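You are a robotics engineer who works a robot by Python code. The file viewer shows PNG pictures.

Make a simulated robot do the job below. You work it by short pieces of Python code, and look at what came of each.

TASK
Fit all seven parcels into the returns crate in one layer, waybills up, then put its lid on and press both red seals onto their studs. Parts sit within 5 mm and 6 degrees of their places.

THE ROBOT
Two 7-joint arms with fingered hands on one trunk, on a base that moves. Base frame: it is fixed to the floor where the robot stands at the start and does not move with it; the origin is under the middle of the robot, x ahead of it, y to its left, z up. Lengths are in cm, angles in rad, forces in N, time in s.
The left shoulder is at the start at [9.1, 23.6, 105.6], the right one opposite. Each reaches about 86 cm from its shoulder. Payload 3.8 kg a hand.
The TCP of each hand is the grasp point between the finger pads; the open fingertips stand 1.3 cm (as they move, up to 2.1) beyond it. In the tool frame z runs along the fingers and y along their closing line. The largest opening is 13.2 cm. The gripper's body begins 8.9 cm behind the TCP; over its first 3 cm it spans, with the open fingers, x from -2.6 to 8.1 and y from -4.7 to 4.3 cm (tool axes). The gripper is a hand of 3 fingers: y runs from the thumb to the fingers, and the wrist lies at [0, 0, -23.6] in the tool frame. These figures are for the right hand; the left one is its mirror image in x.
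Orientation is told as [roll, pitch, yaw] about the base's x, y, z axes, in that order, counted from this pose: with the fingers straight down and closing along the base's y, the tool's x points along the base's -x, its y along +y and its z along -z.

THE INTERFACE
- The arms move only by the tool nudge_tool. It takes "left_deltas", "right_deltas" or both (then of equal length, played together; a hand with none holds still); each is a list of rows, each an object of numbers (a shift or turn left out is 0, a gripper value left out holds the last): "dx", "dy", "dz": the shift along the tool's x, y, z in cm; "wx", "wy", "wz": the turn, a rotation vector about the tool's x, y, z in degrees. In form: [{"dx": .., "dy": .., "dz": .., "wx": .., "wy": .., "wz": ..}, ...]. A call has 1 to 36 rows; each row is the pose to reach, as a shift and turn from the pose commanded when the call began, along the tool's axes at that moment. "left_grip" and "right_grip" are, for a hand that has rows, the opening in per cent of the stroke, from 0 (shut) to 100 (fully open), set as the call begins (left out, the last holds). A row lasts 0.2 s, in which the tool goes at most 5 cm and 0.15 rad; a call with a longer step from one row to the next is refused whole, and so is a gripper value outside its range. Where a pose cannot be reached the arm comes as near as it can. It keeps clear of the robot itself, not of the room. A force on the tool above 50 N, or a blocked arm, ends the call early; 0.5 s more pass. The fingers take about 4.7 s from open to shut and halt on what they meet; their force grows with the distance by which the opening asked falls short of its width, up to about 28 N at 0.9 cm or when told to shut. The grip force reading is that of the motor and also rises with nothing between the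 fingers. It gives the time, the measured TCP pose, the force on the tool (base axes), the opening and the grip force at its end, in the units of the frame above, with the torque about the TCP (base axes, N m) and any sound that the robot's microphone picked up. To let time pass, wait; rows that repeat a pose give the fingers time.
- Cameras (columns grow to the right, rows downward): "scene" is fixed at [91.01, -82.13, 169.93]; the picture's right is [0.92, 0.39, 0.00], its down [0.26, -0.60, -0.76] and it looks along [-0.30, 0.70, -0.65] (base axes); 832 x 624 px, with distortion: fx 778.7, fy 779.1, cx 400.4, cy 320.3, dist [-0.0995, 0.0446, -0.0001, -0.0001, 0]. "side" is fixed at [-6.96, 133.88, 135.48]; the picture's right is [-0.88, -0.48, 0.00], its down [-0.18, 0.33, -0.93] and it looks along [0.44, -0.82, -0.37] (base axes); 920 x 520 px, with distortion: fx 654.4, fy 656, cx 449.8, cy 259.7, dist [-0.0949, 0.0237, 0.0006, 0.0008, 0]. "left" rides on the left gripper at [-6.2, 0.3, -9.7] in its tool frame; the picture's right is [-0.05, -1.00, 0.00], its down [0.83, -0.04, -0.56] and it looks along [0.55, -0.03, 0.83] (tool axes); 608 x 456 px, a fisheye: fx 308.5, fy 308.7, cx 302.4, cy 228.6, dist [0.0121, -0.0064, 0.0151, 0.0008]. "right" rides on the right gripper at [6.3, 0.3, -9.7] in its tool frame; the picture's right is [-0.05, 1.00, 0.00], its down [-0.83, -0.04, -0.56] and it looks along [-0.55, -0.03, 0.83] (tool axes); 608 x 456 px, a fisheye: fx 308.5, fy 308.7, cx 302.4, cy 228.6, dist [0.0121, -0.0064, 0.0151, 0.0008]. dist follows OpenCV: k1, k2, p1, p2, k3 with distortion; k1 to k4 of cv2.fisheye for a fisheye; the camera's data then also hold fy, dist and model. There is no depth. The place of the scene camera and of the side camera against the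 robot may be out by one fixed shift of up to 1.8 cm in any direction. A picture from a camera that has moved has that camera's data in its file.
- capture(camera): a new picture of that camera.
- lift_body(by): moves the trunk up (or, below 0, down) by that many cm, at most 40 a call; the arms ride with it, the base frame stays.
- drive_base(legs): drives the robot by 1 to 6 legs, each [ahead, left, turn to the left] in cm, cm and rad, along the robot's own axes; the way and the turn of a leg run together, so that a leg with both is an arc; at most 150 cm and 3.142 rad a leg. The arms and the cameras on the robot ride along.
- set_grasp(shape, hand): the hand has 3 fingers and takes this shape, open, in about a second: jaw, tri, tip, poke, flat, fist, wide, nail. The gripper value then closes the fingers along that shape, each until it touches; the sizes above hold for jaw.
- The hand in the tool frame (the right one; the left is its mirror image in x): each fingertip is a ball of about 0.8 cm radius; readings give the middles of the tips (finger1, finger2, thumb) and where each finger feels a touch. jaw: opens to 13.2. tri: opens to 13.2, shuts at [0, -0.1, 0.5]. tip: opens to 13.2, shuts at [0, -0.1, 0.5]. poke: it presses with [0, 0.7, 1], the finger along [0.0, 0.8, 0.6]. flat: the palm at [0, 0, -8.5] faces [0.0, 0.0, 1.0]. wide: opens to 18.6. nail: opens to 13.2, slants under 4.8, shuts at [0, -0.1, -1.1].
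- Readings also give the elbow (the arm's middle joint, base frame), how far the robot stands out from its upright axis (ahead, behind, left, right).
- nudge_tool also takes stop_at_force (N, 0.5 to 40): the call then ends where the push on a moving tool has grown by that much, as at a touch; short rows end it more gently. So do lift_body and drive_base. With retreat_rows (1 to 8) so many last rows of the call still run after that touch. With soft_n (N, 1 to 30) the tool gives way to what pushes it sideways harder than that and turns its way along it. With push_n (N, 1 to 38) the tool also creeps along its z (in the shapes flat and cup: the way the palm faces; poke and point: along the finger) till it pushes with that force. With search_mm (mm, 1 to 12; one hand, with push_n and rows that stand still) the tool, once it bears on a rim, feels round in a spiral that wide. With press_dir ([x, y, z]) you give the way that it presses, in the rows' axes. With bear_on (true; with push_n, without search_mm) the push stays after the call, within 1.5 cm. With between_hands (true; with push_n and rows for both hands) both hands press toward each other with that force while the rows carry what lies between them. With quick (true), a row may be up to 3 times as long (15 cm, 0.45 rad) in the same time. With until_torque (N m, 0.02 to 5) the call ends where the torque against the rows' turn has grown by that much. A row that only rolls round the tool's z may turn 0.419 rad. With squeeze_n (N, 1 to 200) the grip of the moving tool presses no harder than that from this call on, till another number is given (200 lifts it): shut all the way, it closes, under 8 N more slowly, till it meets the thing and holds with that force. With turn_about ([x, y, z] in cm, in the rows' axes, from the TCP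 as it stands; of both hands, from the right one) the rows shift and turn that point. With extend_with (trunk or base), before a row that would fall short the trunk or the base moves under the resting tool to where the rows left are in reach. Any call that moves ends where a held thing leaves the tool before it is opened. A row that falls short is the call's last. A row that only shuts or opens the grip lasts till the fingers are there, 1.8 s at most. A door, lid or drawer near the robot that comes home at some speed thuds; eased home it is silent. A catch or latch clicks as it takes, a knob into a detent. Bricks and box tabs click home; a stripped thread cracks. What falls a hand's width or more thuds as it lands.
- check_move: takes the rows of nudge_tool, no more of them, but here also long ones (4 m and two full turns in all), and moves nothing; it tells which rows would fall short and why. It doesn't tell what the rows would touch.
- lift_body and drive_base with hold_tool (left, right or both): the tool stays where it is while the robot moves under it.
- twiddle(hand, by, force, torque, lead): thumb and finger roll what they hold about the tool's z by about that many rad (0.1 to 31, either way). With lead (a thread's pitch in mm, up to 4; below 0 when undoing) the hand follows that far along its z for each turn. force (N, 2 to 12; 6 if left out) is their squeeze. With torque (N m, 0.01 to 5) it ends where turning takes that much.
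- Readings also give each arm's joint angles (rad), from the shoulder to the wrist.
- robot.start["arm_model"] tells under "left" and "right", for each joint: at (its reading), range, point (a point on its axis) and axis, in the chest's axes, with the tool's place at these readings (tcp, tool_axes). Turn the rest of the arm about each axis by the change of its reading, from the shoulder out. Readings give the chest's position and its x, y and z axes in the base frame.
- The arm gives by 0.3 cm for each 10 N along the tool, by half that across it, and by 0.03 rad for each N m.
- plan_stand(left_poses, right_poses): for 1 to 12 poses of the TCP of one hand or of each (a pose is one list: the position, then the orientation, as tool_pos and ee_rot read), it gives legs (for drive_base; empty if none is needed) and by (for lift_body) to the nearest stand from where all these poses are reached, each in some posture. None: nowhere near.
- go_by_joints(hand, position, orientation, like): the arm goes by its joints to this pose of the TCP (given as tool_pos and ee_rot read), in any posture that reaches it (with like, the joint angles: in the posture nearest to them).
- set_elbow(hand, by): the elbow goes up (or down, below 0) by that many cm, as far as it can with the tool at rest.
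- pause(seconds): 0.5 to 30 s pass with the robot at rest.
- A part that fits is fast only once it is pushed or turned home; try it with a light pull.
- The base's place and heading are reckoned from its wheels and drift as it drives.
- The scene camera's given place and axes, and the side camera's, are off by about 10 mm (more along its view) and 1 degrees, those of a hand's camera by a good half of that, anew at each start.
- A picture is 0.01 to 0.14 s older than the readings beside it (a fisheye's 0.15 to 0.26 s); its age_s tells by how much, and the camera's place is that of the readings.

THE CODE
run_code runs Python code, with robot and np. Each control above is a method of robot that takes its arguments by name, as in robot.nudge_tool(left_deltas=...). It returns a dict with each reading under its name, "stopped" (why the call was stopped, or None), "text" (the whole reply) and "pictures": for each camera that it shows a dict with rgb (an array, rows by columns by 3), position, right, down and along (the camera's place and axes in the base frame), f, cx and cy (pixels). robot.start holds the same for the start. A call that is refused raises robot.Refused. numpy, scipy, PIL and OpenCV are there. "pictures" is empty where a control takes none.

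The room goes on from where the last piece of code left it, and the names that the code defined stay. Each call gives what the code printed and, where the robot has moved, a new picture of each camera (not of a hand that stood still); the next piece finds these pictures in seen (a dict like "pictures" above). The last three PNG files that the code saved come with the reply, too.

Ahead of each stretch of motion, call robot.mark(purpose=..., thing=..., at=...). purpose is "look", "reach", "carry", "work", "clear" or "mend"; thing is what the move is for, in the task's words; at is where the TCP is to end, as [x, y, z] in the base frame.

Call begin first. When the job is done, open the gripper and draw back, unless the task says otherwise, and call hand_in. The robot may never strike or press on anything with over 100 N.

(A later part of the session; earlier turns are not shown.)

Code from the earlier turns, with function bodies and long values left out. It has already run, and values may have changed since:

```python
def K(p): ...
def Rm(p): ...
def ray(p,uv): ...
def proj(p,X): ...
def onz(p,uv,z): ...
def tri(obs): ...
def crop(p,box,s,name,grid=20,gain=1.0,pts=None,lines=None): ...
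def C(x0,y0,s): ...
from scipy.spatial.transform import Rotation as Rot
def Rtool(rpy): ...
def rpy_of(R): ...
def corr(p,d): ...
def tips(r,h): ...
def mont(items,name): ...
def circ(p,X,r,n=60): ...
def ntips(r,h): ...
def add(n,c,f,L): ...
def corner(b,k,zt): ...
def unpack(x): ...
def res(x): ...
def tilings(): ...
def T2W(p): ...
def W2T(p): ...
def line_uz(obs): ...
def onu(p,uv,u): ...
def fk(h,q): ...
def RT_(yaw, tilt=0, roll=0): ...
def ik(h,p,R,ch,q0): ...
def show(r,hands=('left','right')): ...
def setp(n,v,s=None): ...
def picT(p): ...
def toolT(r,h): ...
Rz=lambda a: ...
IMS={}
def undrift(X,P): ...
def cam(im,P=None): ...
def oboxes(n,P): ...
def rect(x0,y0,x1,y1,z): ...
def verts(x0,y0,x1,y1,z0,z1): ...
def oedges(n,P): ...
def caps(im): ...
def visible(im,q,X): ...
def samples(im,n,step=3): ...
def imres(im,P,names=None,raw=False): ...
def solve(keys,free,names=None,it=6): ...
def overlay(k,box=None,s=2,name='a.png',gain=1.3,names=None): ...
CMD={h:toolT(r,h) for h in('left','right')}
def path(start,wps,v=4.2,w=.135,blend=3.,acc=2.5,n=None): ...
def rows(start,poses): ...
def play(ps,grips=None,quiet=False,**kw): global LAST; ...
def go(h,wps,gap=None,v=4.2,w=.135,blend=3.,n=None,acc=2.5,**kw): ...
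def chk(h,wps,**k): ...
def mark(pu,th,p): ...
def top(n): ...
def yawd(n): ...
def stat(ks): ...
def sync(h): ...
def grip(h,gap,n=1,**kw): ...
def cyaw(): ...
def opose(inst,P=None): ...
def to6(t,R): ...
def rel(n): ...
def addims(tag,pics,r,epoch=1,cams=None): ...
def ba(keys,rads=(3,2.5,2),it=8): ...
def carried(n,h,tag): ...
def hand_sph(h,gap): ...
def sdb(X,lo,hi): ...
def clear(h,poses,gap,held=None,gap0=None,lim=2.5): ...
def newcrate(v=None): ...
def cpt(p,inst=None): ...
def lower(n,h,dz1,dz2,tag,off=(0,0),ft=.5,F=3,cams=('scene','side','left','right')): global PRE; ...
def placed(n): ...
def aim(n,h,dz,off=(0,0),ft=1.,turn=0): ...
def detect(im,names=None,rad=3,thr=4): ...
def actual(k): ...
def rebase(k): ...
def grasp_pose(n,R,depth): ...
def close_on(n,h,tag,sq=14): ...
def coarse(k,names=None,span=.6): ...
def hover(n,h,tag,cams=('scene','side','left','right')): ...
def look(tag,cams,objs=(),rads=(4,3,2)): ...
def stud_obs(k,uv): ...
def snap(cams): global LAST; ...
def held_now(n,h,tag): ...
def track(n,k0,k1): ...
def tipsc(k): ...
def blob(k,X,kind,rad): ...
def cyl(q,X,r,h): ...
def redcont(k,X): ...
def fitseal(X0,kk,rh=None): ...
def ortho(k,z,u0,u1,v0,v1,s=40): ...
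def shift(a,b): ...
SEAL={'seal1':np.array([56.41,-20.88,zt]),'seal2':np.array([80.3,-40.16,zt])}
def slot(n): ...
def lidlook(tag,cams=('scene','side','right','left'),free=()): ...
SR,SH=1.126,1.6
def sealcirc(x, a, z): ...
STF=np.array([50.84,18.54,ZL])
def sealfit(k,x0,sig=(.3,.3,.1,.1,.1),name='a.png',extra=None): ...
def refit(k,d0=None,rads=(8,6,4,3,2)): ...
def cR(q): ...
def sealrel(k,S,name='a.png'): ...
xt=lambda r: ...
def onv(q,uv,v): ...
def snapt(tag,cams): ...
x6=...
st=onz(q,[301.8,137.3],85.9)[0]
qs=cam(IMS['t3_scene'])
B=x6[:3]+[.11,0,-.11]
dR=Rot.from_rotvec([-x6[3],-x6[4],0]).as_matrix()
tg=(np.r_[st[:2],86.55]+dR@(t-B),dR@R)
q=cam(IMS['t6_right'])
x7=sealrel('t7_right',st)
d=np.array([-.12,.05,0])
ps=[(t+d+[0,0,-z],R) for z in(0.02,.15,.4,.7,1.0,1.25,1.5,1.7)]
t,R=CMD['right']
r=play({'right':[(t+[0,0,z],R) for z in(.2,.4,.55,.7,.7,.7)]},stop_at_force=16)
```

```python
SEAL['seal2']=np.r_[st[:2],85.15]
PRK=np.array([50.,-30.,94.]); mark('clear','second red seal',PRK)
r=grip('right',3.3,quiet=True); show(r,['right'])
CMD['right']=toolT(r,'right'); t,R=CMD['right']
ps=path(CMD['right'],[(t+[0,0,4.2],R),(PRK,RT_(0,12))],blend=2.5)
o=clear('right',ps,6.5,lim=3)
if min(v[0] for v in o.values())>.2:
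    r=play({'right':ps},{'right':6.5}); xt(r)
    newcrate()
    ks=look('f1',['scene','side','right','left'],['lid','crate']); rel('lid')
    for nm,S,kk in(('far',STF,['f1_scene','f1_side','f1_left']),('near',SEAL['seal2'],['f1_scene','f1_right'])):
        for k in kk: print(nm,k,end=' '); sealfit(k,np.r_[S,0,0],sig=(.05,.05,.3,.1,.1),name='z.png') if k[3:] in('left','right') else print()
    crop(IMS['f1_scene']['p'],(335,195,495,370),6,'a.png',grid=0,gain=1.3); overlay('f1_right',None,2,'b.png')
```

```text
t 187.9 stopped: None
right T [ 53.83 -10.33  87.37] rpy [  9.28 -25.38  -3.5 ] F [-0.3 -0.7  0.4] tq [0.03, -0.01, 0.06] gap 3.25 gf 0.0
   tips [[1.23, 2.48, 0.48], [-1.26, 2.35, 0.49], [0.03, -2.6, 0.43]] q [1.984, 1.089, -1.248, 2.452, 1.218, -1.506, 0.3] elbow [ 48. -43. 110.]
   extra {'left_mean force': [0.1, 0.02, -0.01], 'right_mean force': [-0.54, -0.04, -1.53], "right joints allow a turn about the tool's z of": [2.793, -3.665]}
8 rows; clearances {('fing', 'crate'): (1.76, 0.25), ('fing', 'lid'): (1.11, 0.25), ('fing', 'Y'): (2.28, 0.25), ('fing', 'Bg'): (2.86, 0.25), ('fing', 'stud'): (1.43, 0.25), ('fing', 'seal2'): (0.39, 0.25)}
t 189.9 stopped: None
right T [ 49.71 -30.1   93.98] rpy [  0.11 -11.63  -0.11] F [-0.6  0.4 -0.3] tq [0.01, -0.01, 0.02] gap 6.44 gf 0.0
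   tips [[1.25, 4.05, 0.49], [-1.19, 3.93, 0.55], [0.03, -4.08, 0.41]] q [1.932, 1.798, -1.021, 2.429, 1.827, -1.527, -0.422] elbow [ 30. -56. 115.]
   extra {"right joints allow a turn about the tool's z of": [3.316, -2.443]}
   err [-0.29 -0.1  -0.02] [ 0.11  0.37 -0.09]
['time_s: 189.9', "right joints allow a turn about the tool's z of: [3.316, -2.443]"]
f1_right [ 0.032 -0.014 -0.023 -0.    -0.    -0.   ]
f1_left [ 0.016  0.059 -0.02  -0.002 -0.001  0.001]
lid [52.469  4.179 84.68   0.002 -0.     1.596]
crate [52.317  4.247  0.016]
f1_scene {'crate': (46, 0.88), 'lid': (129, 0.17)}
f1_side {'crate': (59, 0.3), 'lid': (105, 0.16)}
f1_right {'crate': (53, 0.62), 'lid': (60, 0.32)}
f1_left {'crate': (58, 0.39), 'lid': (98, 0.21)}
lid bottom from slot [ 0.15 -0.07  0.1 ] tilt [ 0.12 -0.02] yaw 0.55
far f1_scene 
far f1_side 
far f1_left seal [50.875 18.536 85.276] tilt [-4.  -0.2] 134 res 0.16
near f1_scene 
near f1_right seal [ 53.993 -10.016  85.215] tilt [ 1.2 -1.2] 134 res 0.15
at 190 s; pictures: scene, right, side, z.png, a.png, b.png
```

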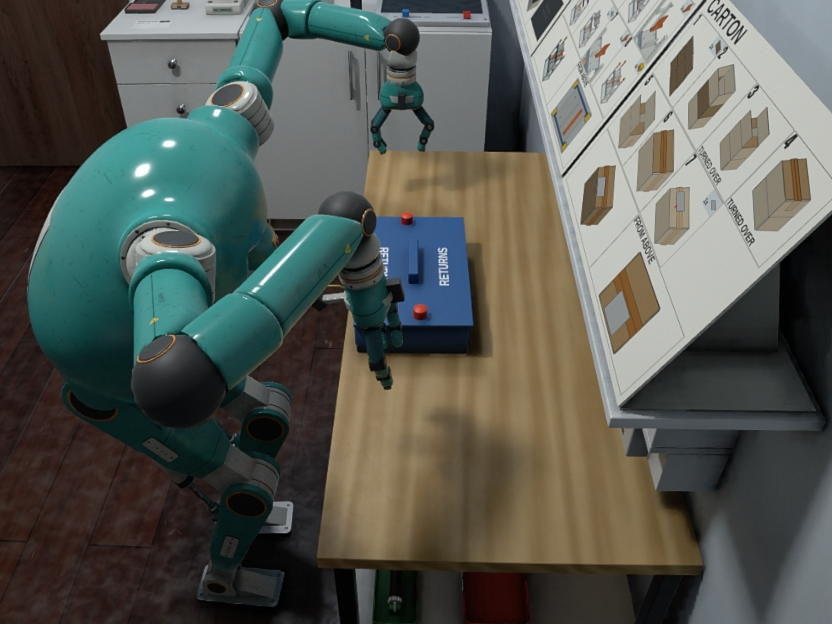

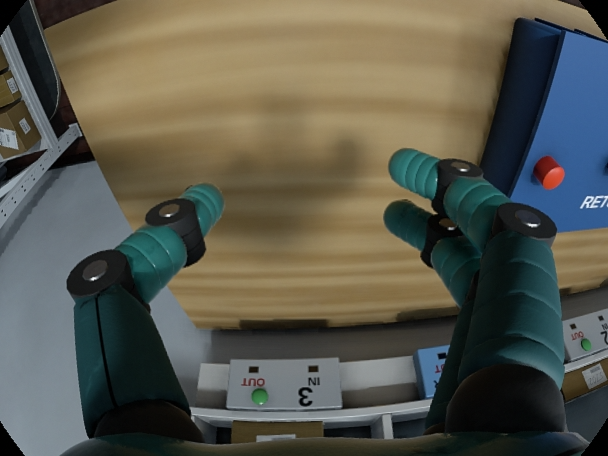

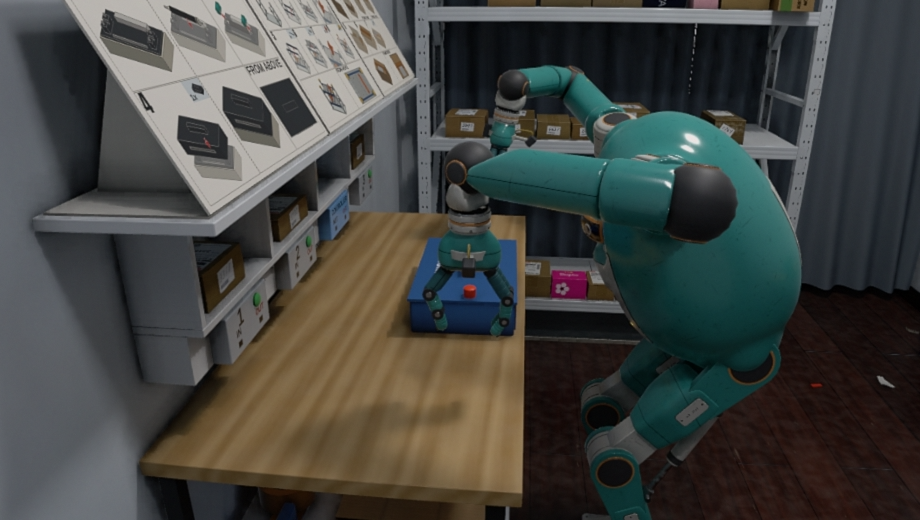

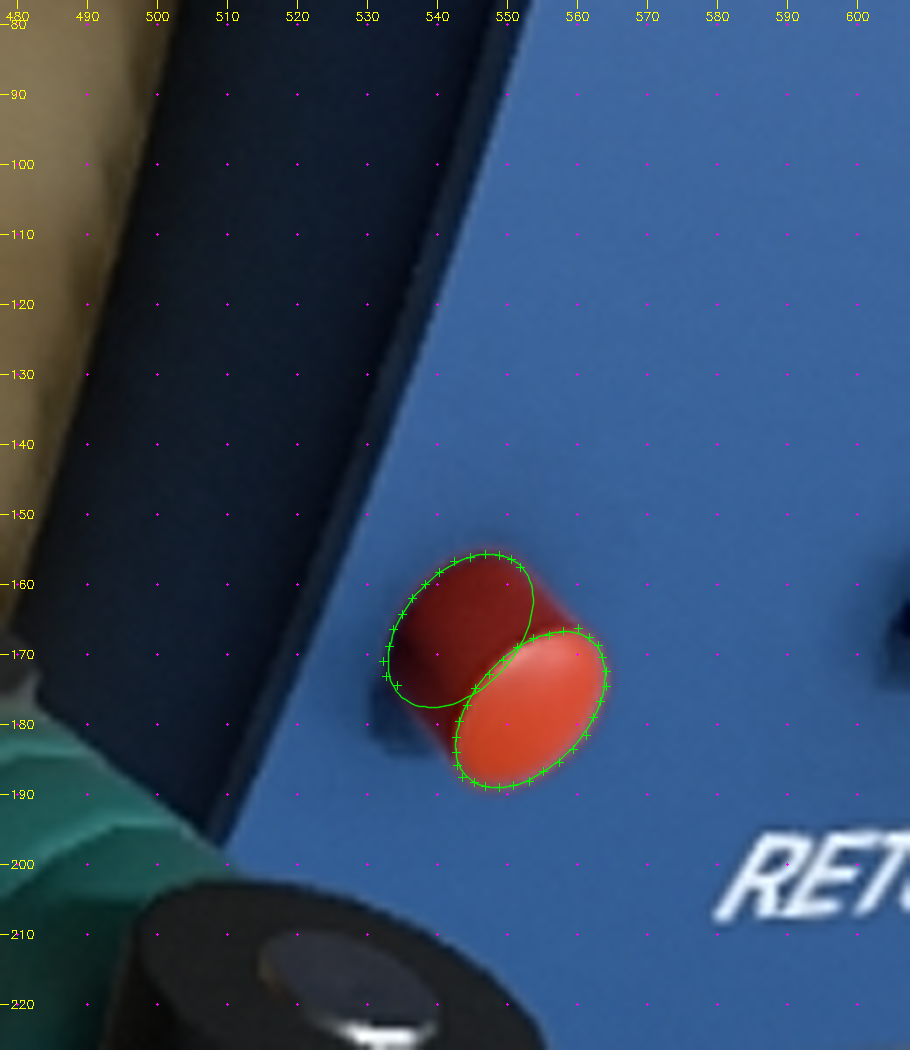

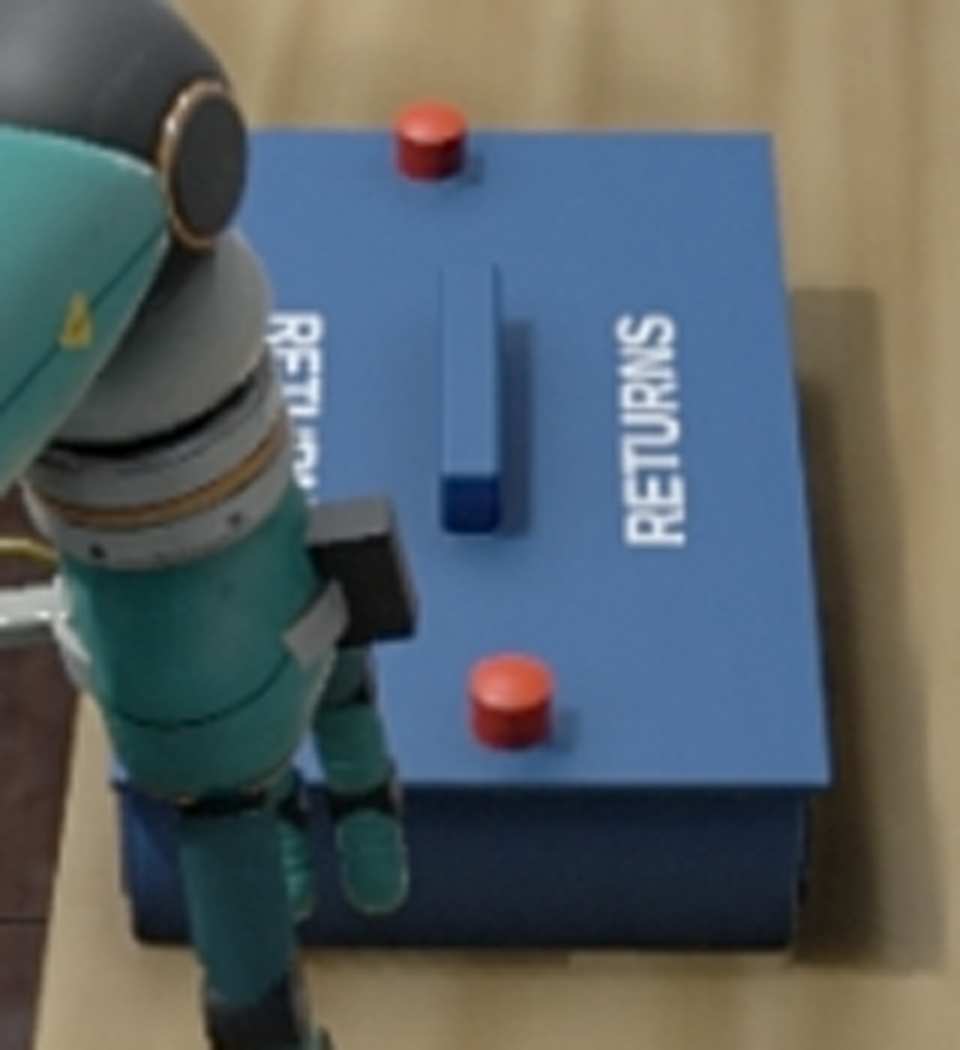

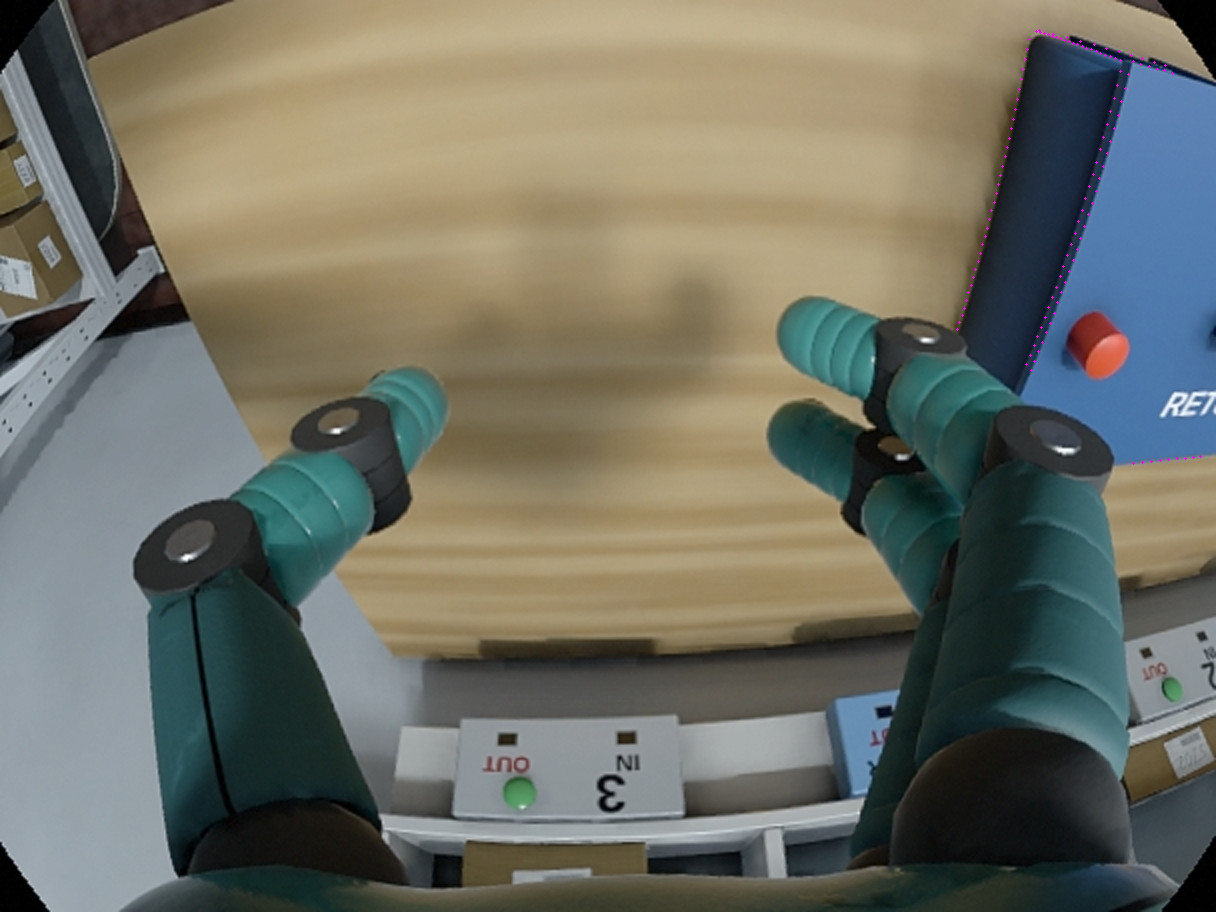

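Request:
hand_in()

```text
Handed in.
```

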